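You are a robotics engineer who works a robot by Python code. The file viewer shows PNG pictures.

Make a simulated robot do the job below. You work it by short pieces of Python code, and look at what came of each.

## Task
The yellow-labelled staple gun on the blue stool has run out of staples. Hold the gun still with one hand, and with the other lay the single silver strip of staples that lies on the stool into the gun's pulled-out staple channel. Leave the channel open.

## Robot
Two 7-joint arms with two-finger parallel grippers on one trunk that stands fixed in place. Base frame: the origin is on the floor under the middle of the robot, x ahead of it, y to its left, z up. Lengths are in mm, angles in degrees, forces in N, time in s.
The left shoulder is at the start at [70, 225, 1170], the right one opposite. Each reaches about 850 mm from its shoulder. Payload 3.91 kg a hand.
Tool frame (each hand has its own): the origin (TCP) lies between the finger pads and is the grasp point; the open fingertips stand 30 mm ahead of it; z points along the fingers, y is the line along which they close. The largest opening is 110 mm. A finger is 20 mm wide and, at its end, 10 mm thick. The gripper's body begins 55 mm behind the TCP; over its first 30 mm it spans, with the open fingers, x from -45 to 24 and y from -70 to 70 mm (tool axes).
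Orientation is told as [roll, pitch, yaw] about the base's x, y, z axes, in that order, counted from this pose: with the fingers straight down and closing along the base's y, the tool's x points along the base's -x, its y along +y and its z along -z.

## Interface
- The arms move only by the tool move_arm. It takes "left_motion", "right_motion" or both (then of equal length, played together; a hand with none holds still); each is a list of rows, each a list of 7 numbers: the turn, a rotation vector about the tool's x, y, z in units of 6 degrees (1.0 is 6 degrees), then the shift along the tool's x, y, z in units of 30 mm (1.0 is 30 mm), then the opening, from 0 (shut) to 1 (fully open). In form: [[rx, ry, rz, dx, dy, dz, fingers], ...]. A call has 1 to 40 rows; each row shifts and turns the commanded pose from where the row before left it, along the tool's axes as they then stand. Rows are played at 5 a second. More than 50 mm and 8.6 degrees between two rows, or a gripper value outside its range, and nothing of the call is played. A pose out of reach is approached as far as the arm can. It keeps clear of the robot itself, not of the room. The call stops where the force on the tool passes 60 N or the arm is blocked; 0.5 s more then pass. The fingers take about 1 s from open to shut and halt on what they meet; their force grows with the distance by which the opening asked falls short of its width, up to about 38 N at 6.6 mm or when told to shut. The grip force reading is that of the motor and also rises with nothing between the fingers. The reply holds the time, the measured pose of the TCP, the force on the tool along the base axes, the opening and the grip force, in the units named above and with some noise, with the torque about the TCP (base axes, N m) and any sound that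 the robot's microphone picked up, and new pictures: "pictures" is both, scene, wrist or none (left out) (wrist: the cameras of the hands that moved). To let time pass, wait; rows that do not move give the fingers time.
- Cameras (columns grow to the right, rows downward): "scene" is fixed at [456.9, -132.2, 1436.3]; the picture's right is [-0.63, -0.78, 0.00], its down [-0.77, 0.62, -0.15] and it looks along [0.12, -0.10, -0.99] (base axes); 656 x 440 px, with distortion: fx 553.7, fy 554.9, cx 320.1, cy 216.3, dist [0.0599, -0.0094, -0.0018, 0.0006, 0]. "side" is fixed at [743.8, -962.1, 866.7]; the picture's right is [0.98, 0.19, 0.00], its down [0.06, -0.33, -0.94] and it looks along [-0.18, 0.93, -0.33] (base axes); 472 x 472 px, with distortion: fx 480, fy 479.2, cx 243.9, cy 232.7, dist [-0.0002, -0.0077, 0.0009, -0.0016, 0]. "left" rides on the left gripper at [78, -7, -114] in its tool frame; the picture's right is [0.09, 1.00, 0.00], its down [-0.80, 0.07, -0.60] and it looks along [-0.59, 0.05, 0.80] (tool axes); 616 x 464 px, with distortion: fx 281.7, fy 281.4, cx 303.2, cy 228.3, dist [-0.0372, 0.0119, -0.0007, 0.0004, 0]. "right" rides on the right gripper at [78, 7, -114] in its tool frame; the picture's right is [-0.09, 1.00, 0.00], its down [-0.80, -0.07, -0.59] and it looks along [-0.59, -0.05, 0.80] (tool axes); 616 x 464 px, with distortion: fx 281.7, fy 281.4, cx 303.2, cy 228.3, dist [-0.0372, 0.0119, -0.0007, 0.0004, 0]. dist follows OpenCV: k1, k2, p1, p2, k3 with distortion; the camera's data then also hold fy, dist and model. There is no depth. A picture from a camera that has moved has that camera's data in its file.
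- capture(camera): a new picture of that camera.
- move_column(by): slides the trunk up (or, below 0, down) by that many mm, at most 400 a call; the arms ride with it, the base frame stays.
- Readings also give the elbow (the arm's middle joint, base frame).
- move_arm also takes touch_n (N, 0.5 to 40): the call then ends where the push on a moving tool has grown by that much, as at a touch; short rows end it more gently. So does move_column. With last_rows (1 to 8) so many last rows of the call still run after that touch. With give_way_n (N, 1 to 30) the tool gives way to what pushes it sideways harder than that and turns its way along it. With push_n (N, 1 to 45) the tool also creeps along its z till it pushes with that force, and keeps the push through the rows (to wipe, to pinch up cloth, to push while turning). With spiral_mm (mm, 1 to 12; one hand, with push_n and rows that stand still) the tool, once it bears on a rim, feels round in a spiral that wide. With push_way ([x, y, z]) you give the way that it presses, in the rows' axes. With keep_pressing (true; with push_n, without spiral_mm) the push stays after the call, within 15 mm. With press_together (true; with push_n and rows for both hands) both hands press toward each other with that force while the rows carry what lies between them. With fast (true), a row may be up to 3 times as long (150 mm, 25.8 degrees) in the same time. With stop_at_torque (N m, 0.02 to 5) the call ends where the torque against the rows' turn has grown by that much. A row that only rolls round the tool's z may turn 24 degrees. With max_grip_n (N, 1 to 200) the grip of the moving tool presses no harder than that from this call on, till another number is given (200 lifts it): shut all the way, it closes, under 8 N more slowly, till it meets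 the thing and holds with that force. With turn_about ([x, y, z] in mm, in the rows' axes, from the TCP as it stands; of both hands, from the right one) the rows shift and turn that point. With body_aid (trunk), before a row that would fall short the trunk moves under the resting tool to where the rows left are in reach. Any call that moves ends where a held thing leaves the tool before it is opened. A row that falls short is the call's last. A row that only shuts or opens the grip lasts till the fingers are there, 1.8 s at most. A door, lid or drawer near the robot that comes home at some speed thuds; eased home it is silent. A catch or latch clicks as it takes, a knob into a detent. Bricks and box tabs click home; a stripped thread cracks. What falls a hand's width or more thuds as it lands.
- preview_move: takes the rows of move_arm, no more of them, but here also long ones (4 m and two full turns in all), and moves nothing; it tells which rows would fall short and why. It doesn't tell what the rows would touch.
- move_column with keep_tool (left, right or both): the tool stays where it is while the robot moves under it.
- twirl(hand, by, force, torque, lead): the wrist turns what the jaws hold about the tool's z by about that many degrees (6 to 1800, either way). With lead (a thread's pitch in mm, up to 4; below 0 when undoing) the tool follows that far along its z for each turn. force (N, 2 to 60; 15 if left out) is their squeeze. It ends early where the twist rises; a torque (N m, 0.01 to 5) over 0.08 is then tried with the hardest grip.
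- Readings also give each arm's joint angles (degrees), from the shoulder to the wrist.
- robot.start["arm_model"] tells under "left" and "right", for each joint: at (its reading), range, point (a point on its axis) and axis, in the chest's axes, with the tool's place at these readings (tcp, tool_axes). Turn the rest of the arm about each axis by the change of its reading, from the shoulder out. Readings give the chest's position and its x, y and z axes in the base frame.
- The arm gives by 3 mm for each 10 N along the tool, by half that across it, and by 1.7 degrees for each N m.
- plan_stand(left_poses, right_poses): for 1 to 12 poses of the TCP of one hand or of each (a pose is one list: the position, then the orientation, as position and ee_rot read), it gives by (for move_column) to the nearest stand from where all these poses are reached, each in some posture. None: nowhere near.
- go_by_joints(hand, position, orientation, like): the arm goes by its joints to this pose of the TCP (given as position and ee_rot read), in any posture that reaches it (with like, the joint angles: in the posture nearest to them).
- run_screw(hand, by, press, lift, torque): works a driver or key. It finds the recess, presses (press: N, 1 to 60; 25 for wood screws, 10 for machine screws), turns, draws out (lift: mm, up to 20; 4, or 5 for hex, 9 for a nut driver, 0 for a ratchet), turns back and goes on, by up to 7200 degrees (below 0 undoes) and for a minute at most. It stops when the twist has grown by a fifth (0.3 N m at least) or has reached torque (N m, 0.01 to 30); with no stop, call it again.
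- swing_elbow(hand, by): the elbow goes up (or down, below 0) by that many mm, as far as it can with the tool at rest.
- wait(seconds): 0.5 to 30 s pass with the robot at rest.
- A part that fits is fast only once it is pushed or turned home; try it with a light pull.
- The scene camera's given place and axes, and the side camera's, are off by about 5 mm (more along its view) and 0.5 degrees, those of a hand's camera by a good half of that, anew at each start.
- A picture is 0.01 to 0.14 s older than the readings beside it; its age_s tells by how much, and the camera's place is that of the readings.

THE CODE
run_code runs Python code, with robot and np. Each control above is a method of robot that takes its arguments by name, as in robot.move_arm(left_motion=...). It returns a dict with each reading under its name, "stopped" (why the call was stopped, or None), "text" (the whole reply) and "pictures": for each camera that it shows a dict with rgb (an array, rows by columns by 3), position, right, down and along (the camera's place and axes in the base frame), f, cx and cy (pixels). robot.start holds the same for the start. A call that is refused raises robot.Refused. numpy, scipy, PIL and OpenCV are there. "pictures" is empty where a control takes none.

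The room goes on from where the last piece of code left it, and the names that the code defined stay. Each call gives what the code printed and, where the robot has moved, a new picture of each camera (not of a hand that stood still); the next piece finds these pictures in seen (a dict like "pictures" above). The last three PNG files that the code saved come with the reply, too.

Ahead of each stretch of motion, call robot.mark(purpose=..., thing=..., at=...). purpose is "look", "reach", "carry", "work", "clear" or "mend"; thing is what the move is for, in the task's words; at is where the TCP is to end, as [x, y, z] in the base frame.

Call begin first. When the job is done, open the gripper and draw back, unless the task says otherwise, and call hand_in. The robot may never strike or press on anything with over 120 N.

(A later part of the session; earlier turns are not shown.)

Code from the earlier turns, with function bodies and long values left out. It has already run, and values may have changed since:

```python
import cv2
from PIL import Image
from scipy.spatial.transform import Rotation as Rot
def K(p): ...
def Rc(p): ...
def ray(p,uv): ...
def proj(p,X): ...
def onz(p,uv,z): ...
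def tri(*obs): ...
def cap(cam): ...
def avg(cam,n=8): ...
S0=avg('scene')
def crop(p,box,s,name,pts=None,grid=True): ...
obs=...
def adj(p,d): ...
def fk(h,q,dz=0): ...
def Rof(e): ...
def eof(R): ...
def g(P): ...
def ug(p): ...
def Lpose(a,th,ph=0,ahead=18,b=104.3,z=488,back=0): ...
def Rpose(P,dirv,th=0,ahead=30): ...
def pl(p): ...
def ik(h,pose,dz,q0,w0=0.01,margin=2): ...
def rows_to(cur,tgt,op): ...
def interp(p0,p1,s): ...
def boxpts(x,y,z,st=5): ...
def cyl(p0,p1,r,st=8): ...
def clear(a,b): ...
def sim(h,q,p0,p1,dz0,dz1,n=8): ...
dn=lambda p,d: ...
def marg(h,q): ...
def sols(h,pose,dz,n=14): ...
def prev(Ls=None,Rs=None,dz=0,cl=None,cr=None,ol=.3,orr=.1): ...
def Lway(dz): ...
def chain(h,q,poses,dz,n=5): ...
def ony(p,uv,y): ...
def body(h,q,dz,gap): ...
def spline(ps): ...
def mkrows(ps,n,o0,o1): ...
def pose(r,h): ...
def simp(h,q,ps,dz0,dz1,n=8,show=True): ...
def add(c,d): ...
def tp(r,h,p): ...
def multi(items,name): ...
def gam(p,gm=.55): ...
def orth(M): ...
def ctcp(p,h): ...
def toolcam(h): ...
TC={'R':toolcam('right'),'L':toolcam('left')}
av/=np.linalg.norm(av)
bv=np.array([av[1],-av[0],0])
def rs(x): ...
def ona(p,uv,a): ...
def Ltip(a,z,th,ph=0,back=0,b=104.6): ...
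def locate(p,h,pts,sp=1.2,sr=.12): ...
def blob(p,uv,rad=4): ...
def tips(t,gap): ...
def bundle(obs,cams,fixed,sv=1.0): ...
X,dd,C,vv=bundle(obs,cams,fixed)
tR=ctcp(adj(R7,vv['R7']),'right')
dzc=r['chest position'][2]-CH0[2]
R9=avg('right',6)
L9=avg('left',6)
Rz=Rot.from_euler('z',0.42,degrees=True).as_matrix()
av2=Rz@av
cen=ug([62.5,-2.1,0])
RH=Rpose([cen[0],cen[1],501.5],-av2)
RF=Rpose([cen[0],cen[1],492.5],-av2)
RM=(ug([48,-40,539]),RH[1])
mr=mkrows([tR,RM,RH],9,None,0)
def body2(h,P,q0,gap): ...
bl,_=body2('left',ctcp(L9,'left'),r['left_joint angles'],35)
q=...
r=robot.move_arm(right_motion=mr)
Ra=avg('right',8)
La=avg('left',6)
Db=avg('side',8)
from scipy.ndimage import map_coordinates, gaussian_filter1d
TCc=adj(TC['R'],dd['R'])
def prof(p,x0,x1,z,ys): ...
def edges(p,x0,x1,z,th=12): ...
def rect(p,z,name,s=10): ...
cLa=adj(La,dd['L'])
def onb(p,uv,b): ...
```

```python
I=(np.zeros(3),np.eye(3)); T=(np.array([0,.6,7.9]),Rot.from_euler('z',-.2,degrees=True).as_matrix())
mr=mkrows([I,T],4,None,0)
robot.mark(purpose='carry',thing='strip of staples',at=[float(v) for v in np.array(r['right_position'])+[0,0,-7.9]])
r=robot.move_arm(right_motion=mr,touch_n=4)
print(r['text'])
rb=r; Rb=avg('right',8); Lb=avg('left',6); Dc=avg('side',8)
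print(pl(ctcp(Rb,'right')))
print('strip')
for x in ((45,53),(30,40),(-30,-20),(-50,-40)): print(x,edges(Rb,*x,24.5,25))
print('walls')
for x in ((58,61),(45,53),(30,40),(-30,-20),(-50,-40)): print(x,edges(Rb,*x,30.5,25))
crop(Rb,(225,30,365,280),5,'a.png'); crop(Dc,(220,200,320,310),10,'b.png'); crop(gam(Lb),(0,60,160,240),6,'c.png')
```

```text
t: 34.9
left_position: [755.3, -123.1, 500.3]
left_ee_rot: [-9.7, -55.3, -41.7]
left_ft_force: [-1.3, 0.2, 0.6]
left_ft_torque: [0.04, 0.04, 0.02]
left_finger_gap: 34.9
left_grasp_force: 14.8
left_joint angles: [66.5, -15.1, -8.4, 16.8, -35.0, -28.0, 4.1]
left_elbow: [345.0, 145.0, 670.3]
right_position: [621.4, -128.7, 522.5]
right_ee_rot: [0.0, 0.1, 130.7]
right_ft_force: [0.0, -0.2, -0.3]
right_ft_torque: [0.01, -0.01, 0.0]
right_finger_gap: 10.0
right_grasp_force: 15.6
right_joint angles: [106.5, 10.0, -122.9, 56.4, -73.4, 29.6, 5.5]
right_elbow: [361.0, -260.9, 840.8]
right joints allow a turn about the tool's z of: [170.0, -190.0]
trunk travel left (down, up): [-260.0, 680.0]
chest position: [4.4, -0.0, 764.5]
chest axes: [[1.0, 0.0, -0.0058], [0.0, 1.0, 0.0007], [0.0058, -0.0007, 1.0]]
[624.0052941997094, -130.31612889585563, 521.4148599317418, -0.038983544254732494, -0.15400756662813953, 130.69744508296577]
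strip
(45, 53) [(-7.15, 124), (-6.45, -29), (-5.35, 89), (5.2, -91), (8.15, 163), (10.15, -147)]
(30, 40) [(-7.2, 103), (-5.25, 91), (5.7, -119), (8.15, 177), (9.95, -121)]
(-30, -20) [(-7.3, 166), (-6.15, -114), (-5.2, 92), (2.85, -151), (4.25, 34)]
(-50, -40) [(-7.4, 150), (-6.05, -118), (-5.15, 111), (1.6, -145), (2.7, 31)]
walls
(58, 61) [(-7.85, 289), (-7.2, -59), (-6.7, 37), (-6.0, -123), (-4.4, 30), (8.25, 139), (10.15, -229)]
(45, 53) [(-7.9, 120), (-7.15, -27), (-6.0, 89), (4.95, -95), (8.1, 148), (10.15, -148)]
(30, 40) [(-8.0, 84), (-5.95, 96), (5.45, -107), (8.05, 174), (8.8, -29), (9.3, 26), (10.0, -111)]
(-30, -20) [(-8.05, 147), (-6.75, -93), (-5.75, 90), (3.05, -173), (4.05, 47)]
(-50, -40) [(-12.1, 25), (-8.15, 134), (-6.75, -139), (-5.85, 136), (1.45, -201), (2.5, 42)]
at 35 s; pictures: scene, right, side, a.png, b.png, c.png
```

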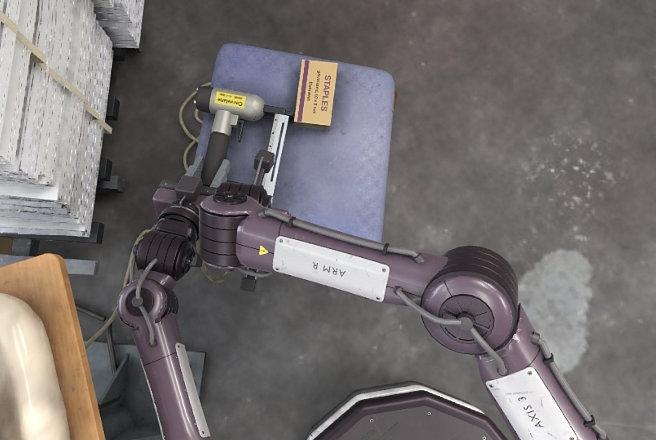

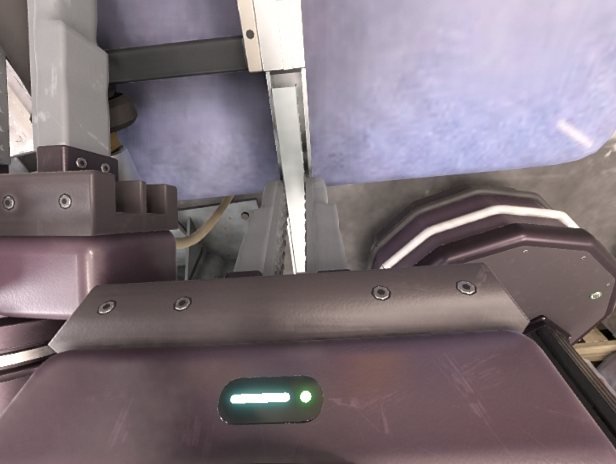

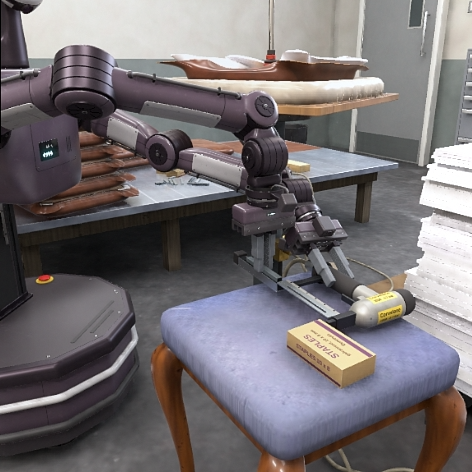

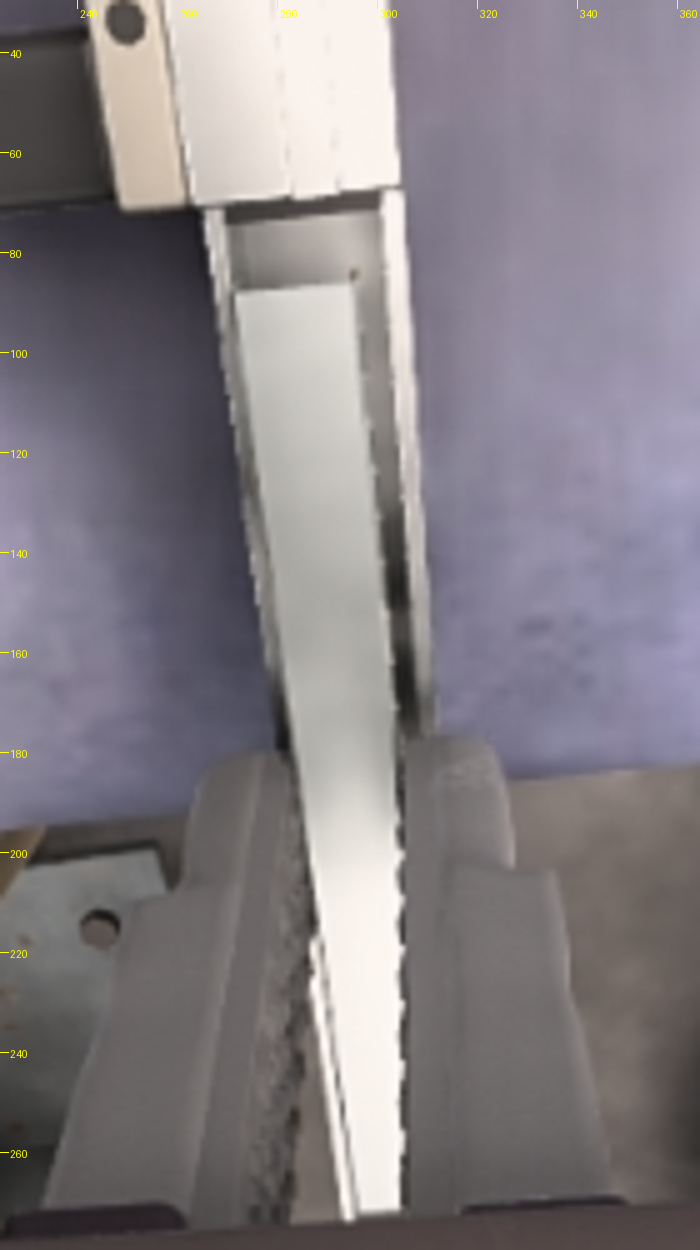

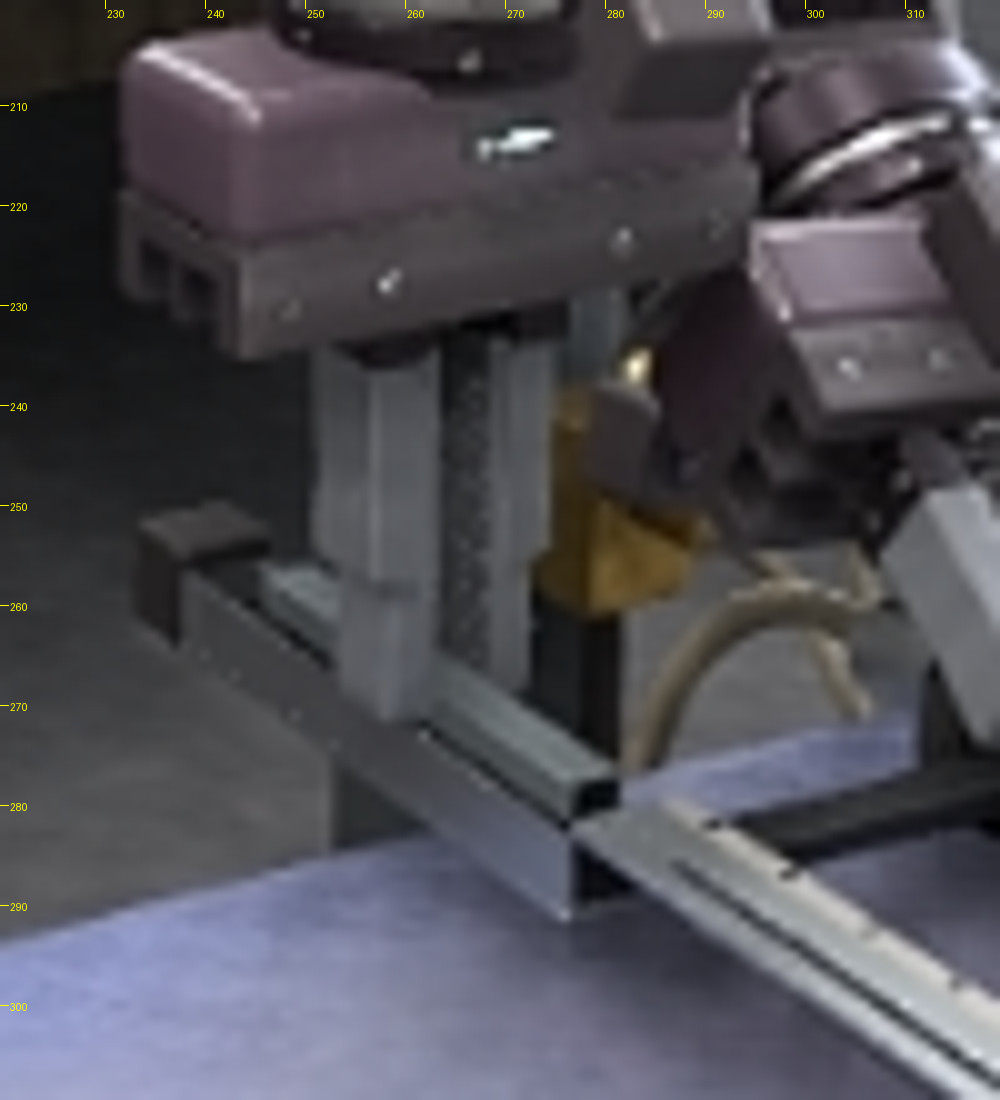

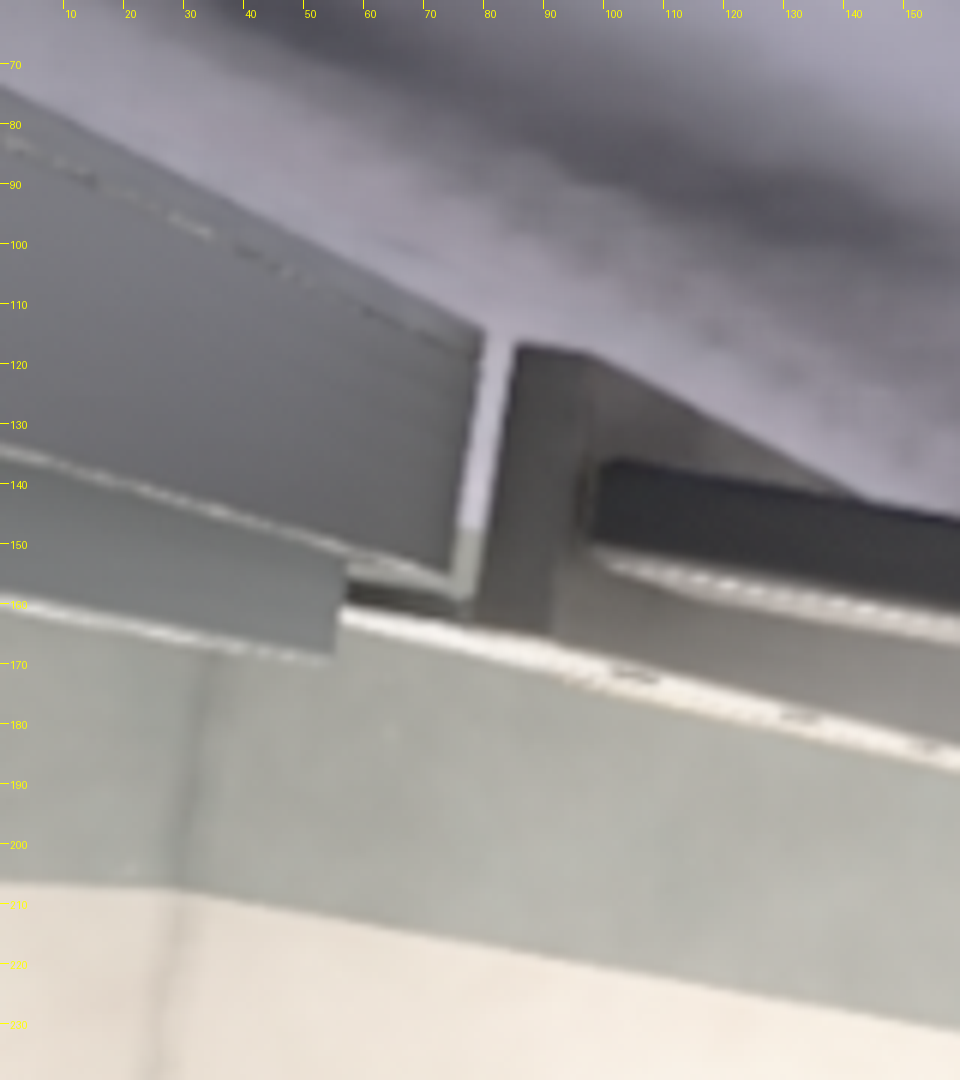

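```python
print([onb(cLa,(xy[0]/6-.5,60+xy[1]/6-.5),4.6) for xy in ((335,657),(0,600))],[onz(TCc,uv,28.8) for uv in ((304.3,66.3),(248.3,71.6))])
T=(np.array([-.7,.9,1.8]),np.eye(3))
r=robot.move_arm(right_motion=mkrows([I,T],2,None,0),touch_n=3)
print(r['text'])
Rc_=avg('right',8); Lc=avg('left',6)
print('walls')
for x in ((58,60),(45,53),(30,40),(-30,-20),(-50,-40)): print(x,edges(Rc_,*x,30.2,25))
crop(Rc_,(225,30,365,280),5,'a.png'); crop(gam(Lc),(0,60,160,240),6,'c.png')
```

```text
[array([  7.16,   4.6 , 496.63]), array([ 28.59,   4.6 , 497.29])] [array([63.55,  9.93, 28.8 ]), array([ 63.61, -14.97,  28.8 ])]
t: 35.5
left_position: [755.3, -123.1, 500.3]
left_ee_rot: [-9.7, -55.3, -41.7]
left_ft_force: [-0.5, 0.4, -0.4]
left_ft_torque: [0.07, 0.11, 0.02]
left_finger_gap: 34.9
left_grasp_force: 15.0
left_joint angles: [66.5, -15.1, -8.4, 16.8, -35.0, -28.0, 4.1]
left_elbow: [345.0, 145.0, 670.3]
right_position: [621.5, -129.6, 520.6]
right_ee_rot: [0.0, 0.1, 130.7]
right_ft_force: [-0.7, -0.2, 0.1]
right_ft_torque: [-0.02, 0.01, 0.01]
right_finger_gap: 10.0
right_grasp_force: 15.4
right_joint angles: [106.5, 10.2, -122.7, 56.9, -73.4, 29.3, 5.7]
right_elbow: [357.8, -261.9, 838.5]
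right joints allow a turn about the tool's z of: [170.0, -190.0]
trunk travel left (down, up): [-260.0, 680.0]
chest position: [4.4, -0.0, 764.5]
chest axes: [[1.0, 0.0, -0.0058], [0.0, 1.0, 0.0007], [0.0058, -0.0007, 1.0]]
walls
(58, 60) [(-8.6, 222), (-7.3, 31), (-6.65, -112), (-5.0, 30), (6.8, -34), (7.5, 157), (9.55, -189), (10.25, 27)]
(45, 53) [(-8.6, 114), (-7.9, -25), (-7.45, 31), (-6.9, -126), (-6.2, 167), (5.15, -102), (7.45, 166), (8.8, 27), (9.55, -188)]
(30, 40) [(-8.65, 87), (-7.0, -108), (-6.2, 156), (5.5, -131), (7.35, 195), (8.1, -33), (9.4, -77)]
(-30, -20) [(-8.75, 142), (-7.1, -139), (-6.05, 164), (3.05, -173), (4.05, 51)]
(-50, -40) [(-8.75, 141), (-7.3, -204), (-6.1, 194), (1.45, -203), (2.5, 43)]
at 36 s; pictures: scene, side, a.png, c.png
```

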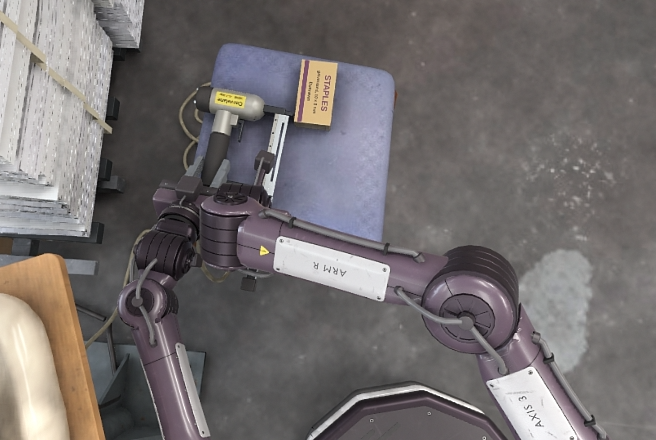

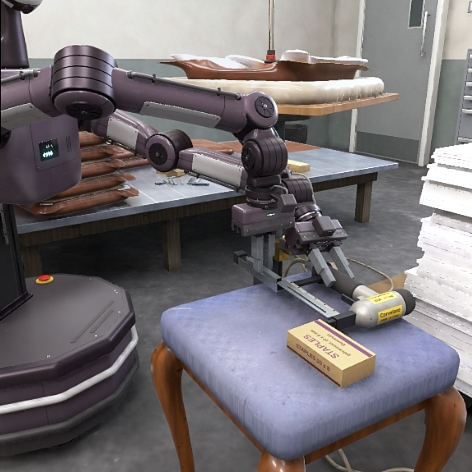

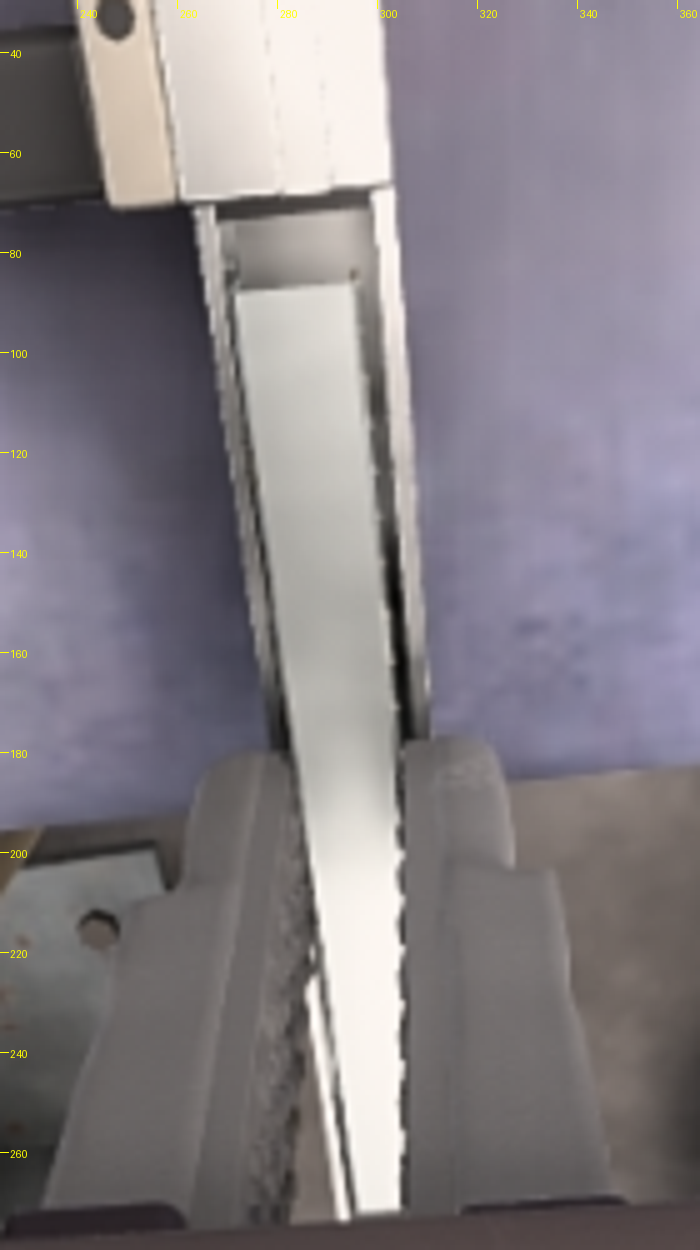

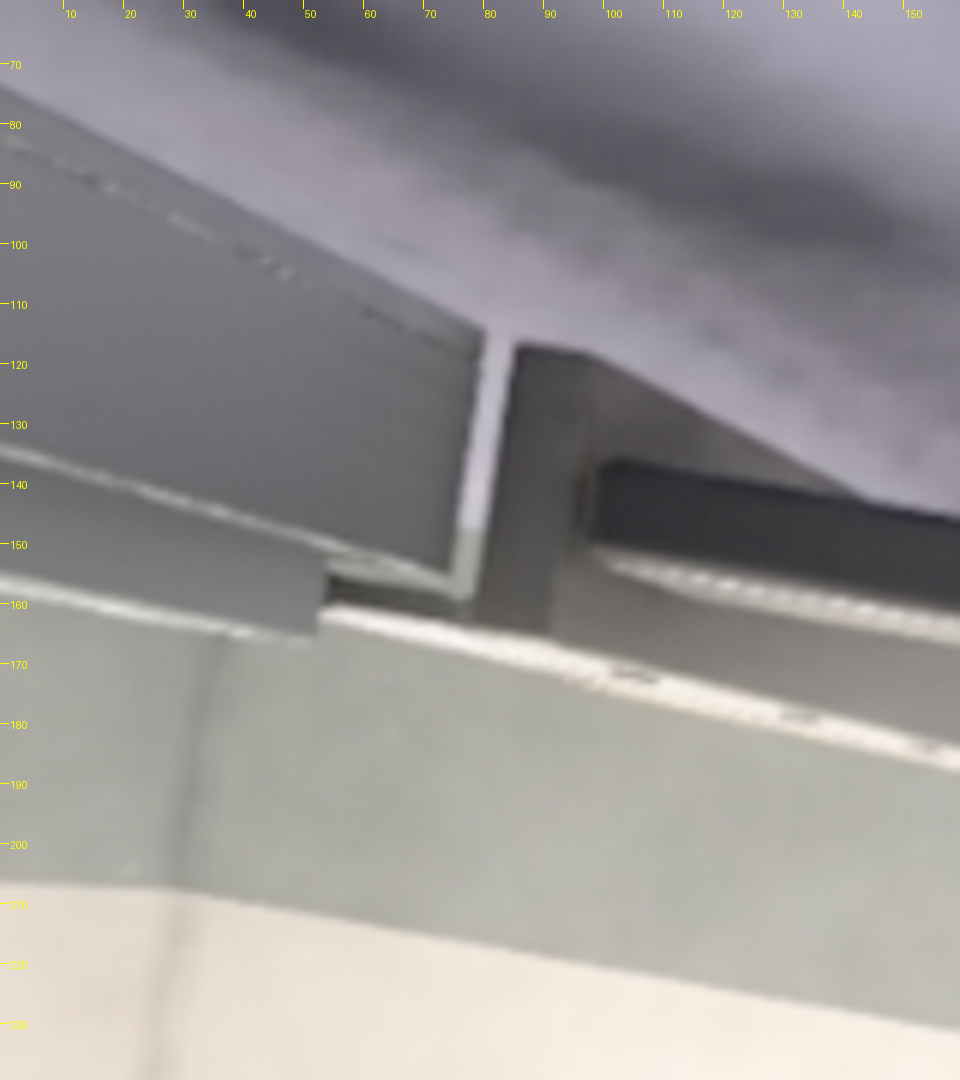

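```python
robot.mark(purpose='clear',thing='strip of staples',at=[float(v) for v in r['right_position']])
r=robot.move_arm(right_motion=[[0,0,0,0,0,0,.2]])
print(r['text'])
Rd=avg('right',8); Ld=avg('left',4); Dd=avg('side',8)
for x in ((45,53),(30,40),(-30,-20),(-50,-40)): print(x,edges(Rd,*x,37.5,20))
crop(Rd,(225,30,365,280),5,'a.png'); crop(Dd,(220,200,320,310),10,'b.png'); crop(gam(Ld),(0,60,160,240),4,'c.png')
```

```text
t: 36.3
left_position: [755.3, -123.1, 500.3]
left_ee_rot: [-9.7, -55.3, -41.7]
left_ft_force: [-1.1, 1.1, -0.2]
left_mean force: [-0.2, 0.18, -0.29]
left_ft_torque: [0.06, 0.09, -0.07]
left_finger_gap: 34.9
left_grasp_force: 15.4
left_joint angles: [66.6, -15.1, -8.4, 16.7, -35.0, -28.0, 4.0]
left_elbow: [345.0, 145.0, 670.3]
right_position: [621.4, -130.0, 520.7]
right_ee_rot: [0.0, 0.0, 130.7]
right_ft_force: [-0.1, -1.1, 0.1]
right_mean force: [-0.18, -0.08, -0.17]
right_ft_torque: [0.0, 0.01, -0.01]
right_finger_gap: 22.3
right_grasp_force: 0.1
right_joint angles: [106.5, 10.3, -122.7, 56.9, -73.4, 29.4, 5.7]
right_elbow: [357.8, -261.9, 838.5]
right joints allow a turn about the tool's z of: [170.0, -190.0]
trunk travel left (down, up): [-260.0, 680.0]
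chest position: [4.5, -0.0, 764.5]
chest axes: [[1.0, 0.0, -0.0058], [0.0, 1.0, 0.0007], [0.0058, -0.0007, 1.0]]
(45, 53) [(-10.4, 207), (-9.7, -47), (-9.15, 41), (-8.45, -152), (-6.6, 132), (3.05, 22), (3.75, -189), (4.5, 62), (6.6, 181), (7.3, -31), (7.9, 36), (8.65, -190)]
(30, 40) [(-10.5, 156), (-9.75, -27), (-9.25, 22), (-8.4, -121), (-6.65, 121), (3.75, -167), (4.65, 105), (5.45, -22), (6.45, 114), (8.7, -126)]
(-30, -20) [(-10.6, 140), (-8.85, -203), (-6.75, 162), (3.7, -146), (4.6, 166), (5.5, -22), (8.3, -129), (11.45, -45), (12.5, 42)]
(-50, -40) [(-10.7, 174), (-8.8, -163), (-6.95, 179), (3.55, -155), (4.55, 114), (6.35, 44), (8.15, -149), (11.6, -33), (12.8, 28)]
at 36 s; pictures: scene, right, side, a.png, b.png, c.png
```

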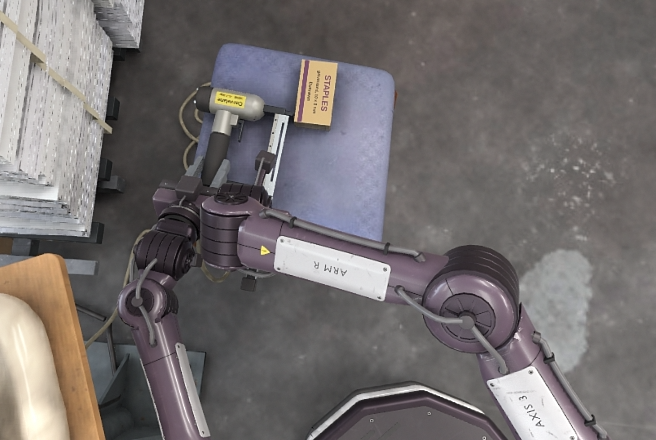

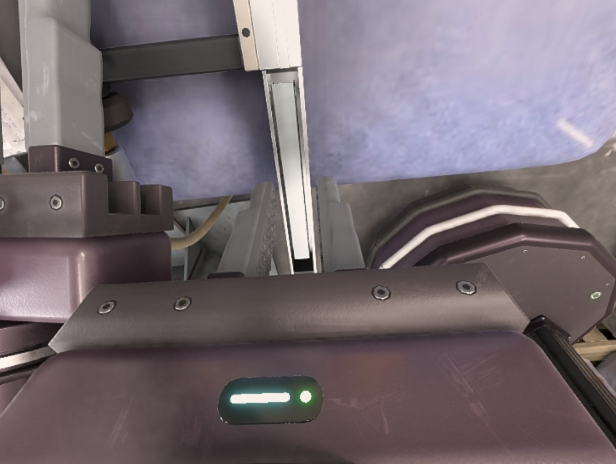

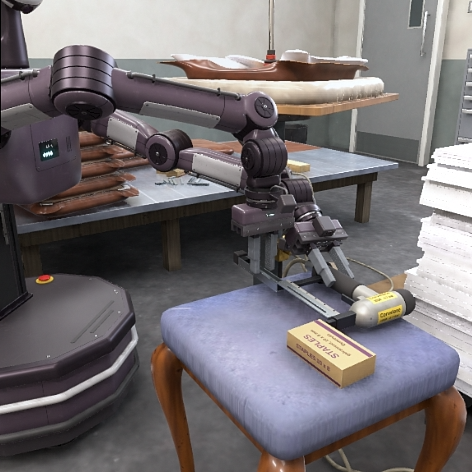

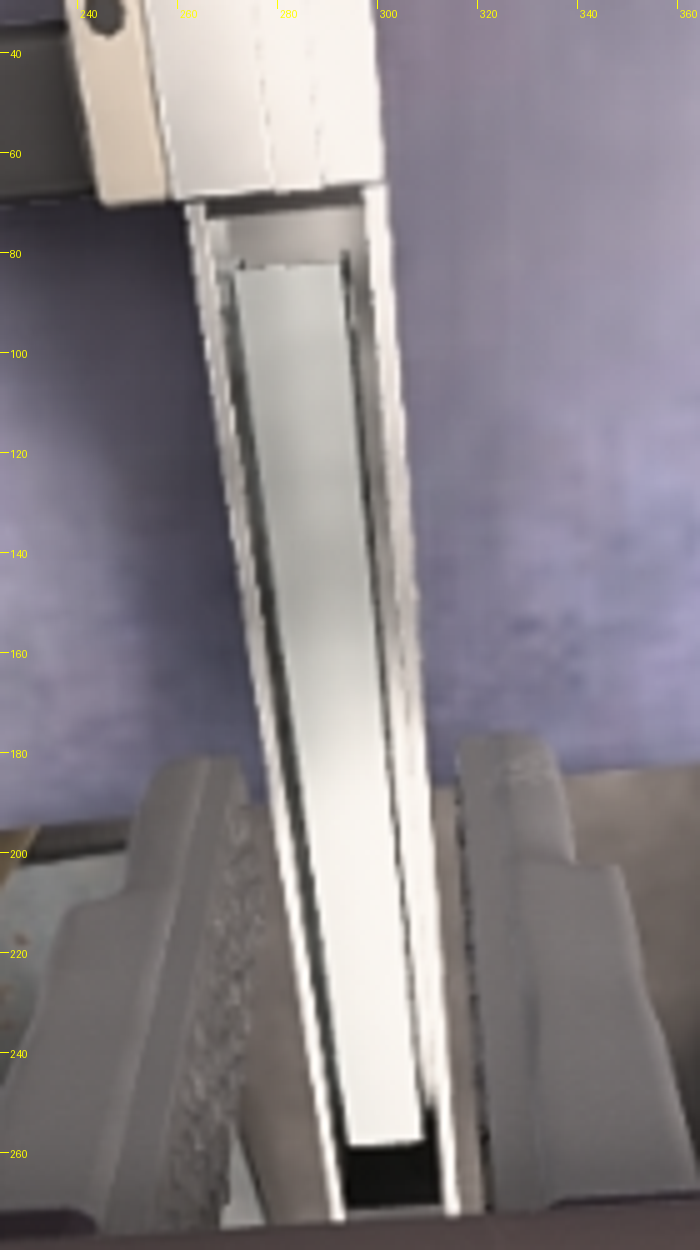

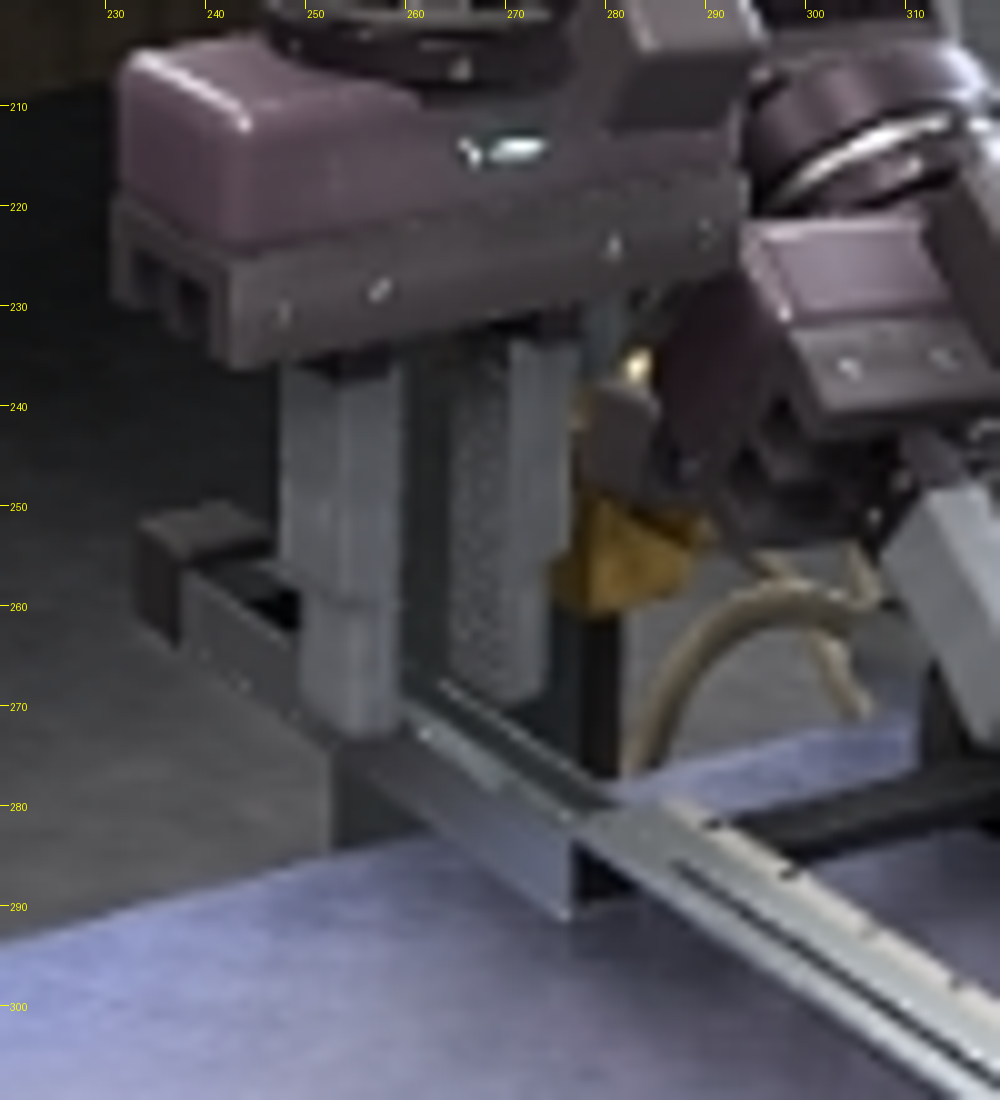

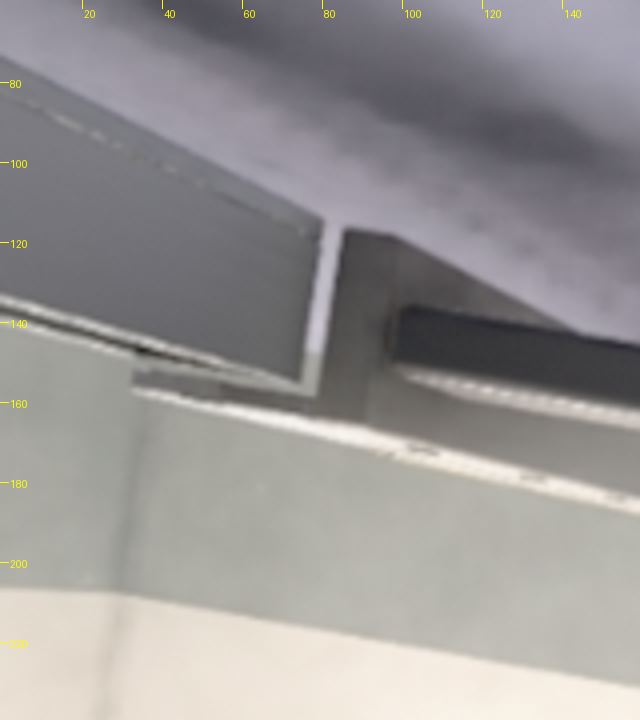

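```python
print('strip length check',np.linalg.norm(onz(TCc,(282,82.7),37.5)-onz(TCc,(301.8,258.2),37.5)))
tL=ctcp(Ld,'left'); tR=ctcp(Rd,'right')
Rp=[tR,(tR[0]-8*bv+[0,0,24],tR[1]),(ug([25,-135,580]),Rot.from_rotvec(np.radians(-10)*np.array([0,1.,0])).as_matrix()@tR[1])]
Lp=[tL,(tL[0]+12*av+[0,0,24],tL[1]),(ug([25,92,560]),tL[1]),(ug([65,60,590]),Ltip(0,0,62,3)[1])]
mr=mkrows(Rp,10,.2,.6)+[[0,0,0,0,0,0,.6]]*4
ml=[[0,0,0,0,0,0,.6]]*5+mkrows(Lp,9,None,.6)
print(robot.preview_move(left_motion=ml,right_motion=mr)['text'])
ql=simp('left',np.array(r['left_joint angles']),Lp,dzc,dzc,6); qr=simp('right',np.array(r['right_joint angles']),Rp,dzc,dzc,4)
print(clear(body('left',ql,dzc,66),body('right',qr,dzc,66)))
```

```text
strip length check 113.28240238807511
every row is in reach
left -405 [ 63. -13. -13.  26. -39. -31.  12.] 0.0 [339. 154. 651.] (35, 'up', 'table') (17, 'fing', 'butt')
left -405 [ 59. -12. -11.  37. -42. -37.  15.] 0.0 [329. 160. 628.] (38, 'up', 'table') (21, 'fing', 'butt')
left -405 [ 55. -10. -11.  47. -47. -41.  20.] 0.0 [322. 167. 612.] (39, 'up', 'table') (26, 'fing', 'butt')
left -405 [ 51. -10. -11.  55. -50. -45.  24.] 0.0 [312. 169. 596.] (41, 'up', 'table') (37, 'fing', 'butt')
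left -405 [ 47.  -9. -10.  65. -52. -46.  26.] 0.0 [297. 172. 576.] (40, 'j5', 'table') (51, 'fing', 'butt')
left -405 [ 41.  -9. -11.  74. -52. -46.  26.] 0.0 [278. 174. 554.] (43, 'j5', 'table') (67, 'fing', 'butt')
right -405 [ 110.   12. -123.   60.  -75.   31.    5.] 0.0 [ 351. -273.  857.]  
right -405 [ 114.   20. -122.   70.  -75.   28.    8.] 0.0 [ 337. -311.  872.]  
right -405 [ 118.   30. -120.   83.  -74.   22.   10.] 0.0 [ 311. -362.  880.]  
right -405 [ 121.   43. -120.   96.  -73.   14.   10.] 0.0 [ 271. -419.  875.]  
[(98, 'fing', 'fing'), (110, 'body', 'body'), (110, 'fing', 'body')]
at 36 s; pictures: scene, side
```

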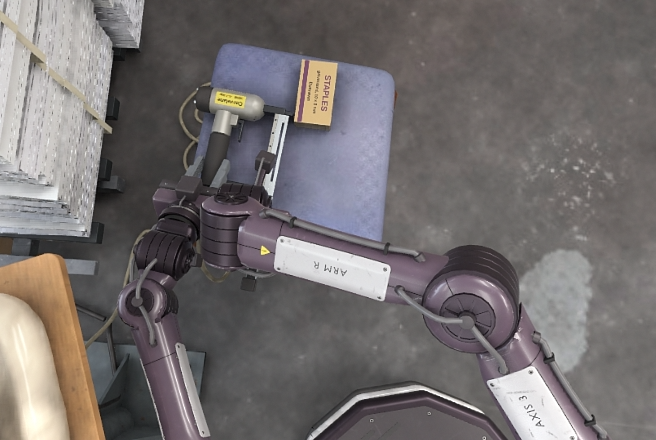

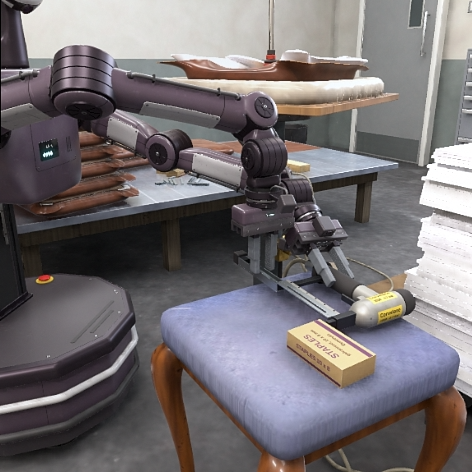

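```python
robot.mark(purpose='clear',thing='staple gun and strip of staples',at=[float(v) for v in Rp[-1][0]])
r=robot.move_arm(left_motion=ml,right_motion=mr)
print(r['text'])
Se=avg('scene',8); De=avg('side',8); Re=avg('right',6); Le=avg('left',6)
print('gun shift S',[np.round(np.array(blob(Se,obs[n]['S'],2))-blob(S0,obs[n]['S'],2),2) for n in('r1','r5')])
crop(Se,(180,50,350,300),4,'a.png'); crop(De,(220,200,420,390),5,'b.png'); crop(Re,(60,80,280,280),5,'c.png')
```

```text
t: 40.2
left_position: [668.7, -90.6, 592.9]
left_ee_rot: [-6.0, -62.1, -44.6]
left_ft_force: [-0.2, 0.2, 0.3]
left_ft_torque: [0.0, 0.01, -0.02]
left_finger_gap: 66.1
left_grasp_force: 0.0
left_joint angles: [40.8, -9.4, -10.4, 74.8, -51.6, -46.9, 26.0]
left_elbow: [275.5, 172.2, 554.8]
right_position: [542.9, -244.3, 578.5]
right_ee_rot: [-7.3, 6.5, 130.3]
right_ft_force: [0.3, 0.5, 0.4]
right_ft_torque: [-0.02, 0.01, 0.02]
right_finger_gap: 66.3
right_grasp_force: 0.1
right_joint angles: [121.7, 43.9, -120.2, 97.5, -73.5, 13.1, 10.7]
right_elbow: [269.9, -420.3, 875.1]
left joints allow a turn about the tool's z of: [300.0, -10.0]
right joints allow a turn about the tool's z of: [160.0, -190.0]
trunk travel left (down, up): [-260.0, 680.0]
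chest position: [3.0, -0.9, 765.7]
chest axes: [[1.0, 0.0, -0.0047], [0.0, 1.0, 0.0014], [0.0047, -0.0014, 1.0]]
gun shift S [array([ 0.11, -0.24]), array([ 0.55, -0.04])]
at 40 s; pictures: scene, right, left, side, a.png, b.png, c.png
```

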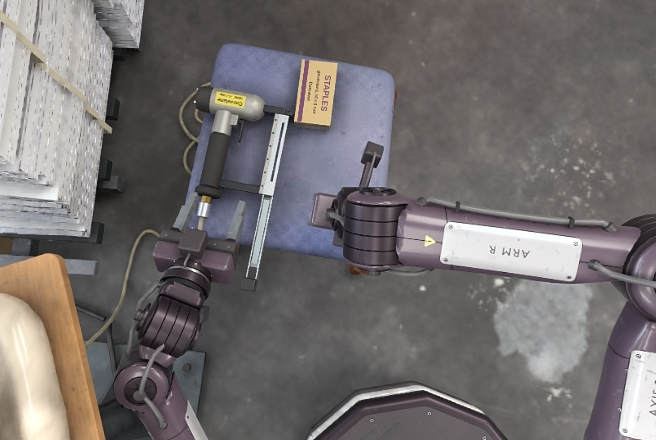

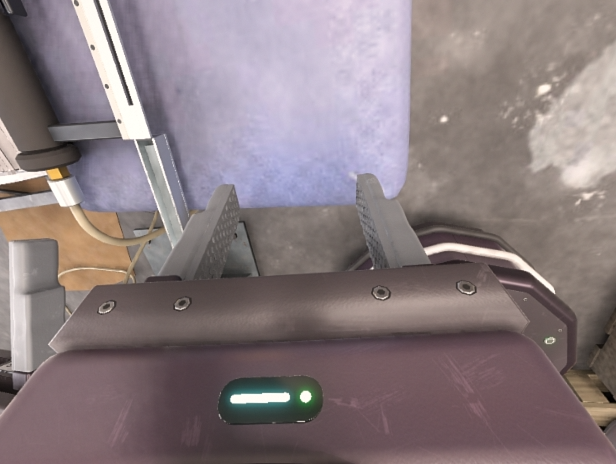

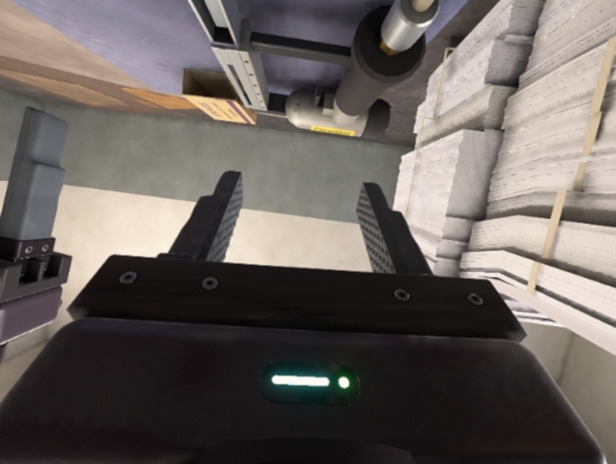

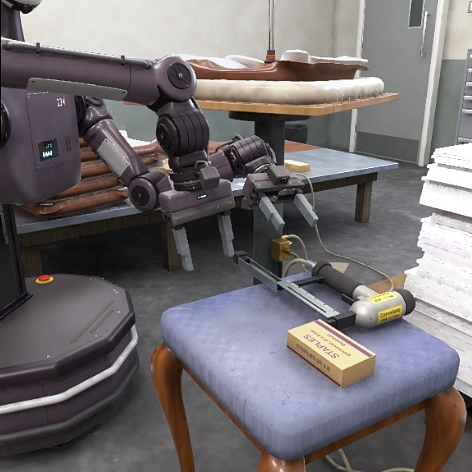

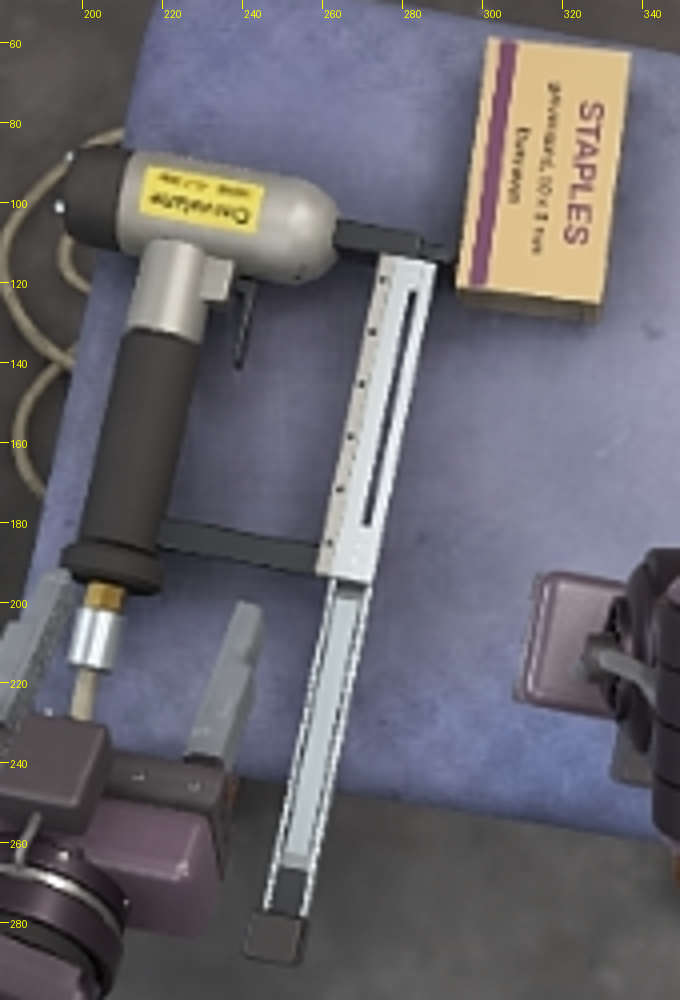

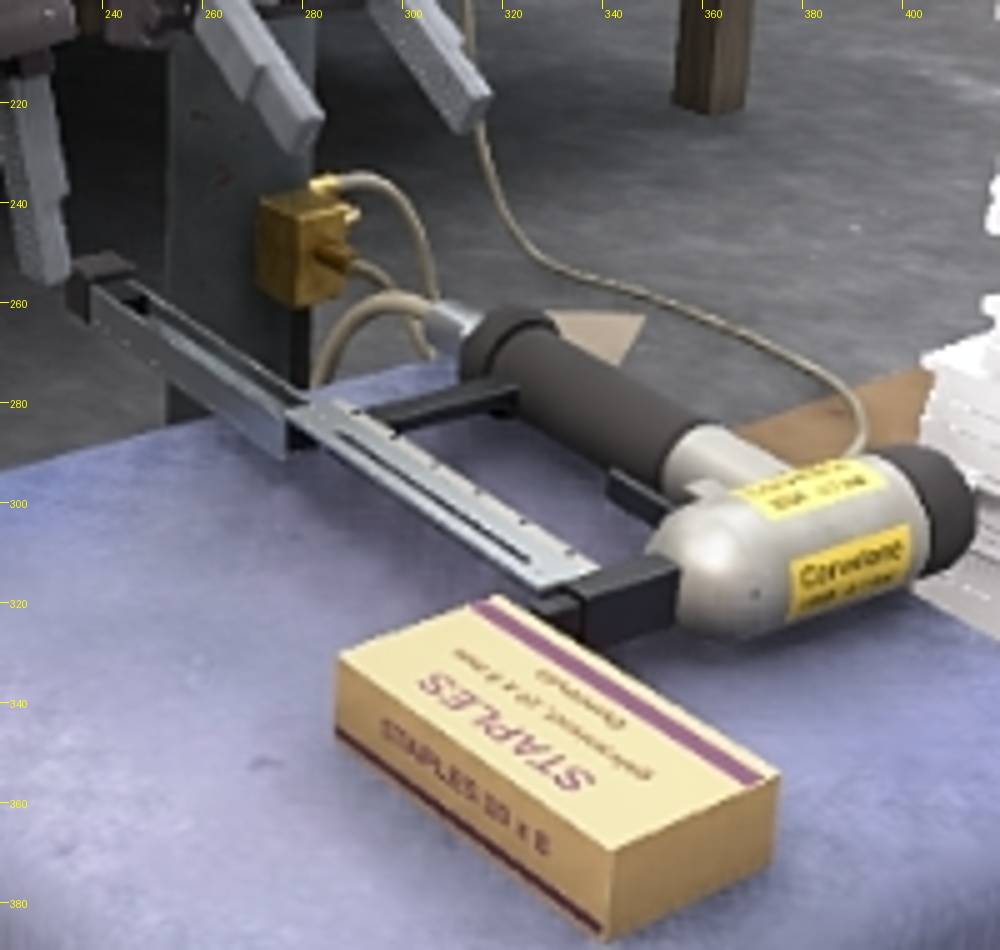

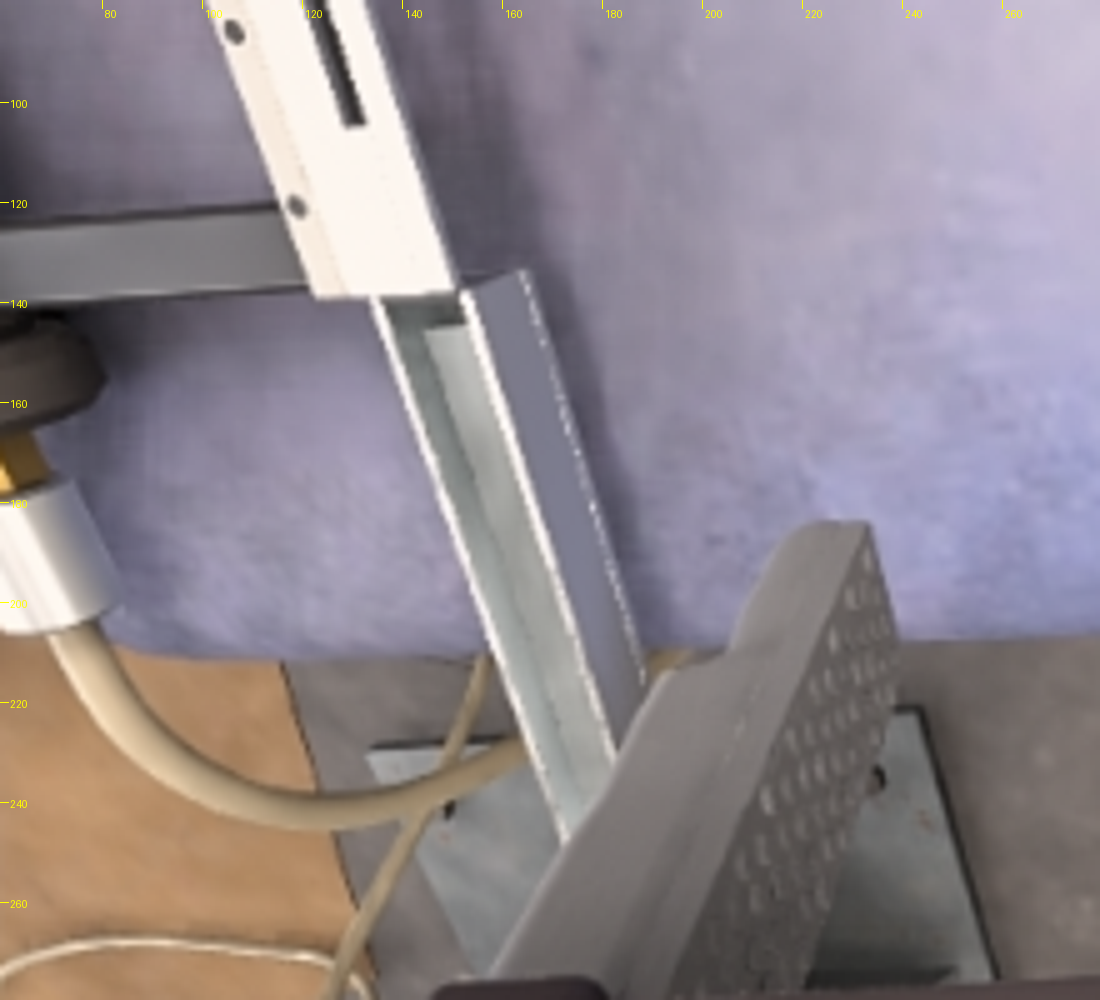

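Request:
hand_in()

```text
Handed in.
```

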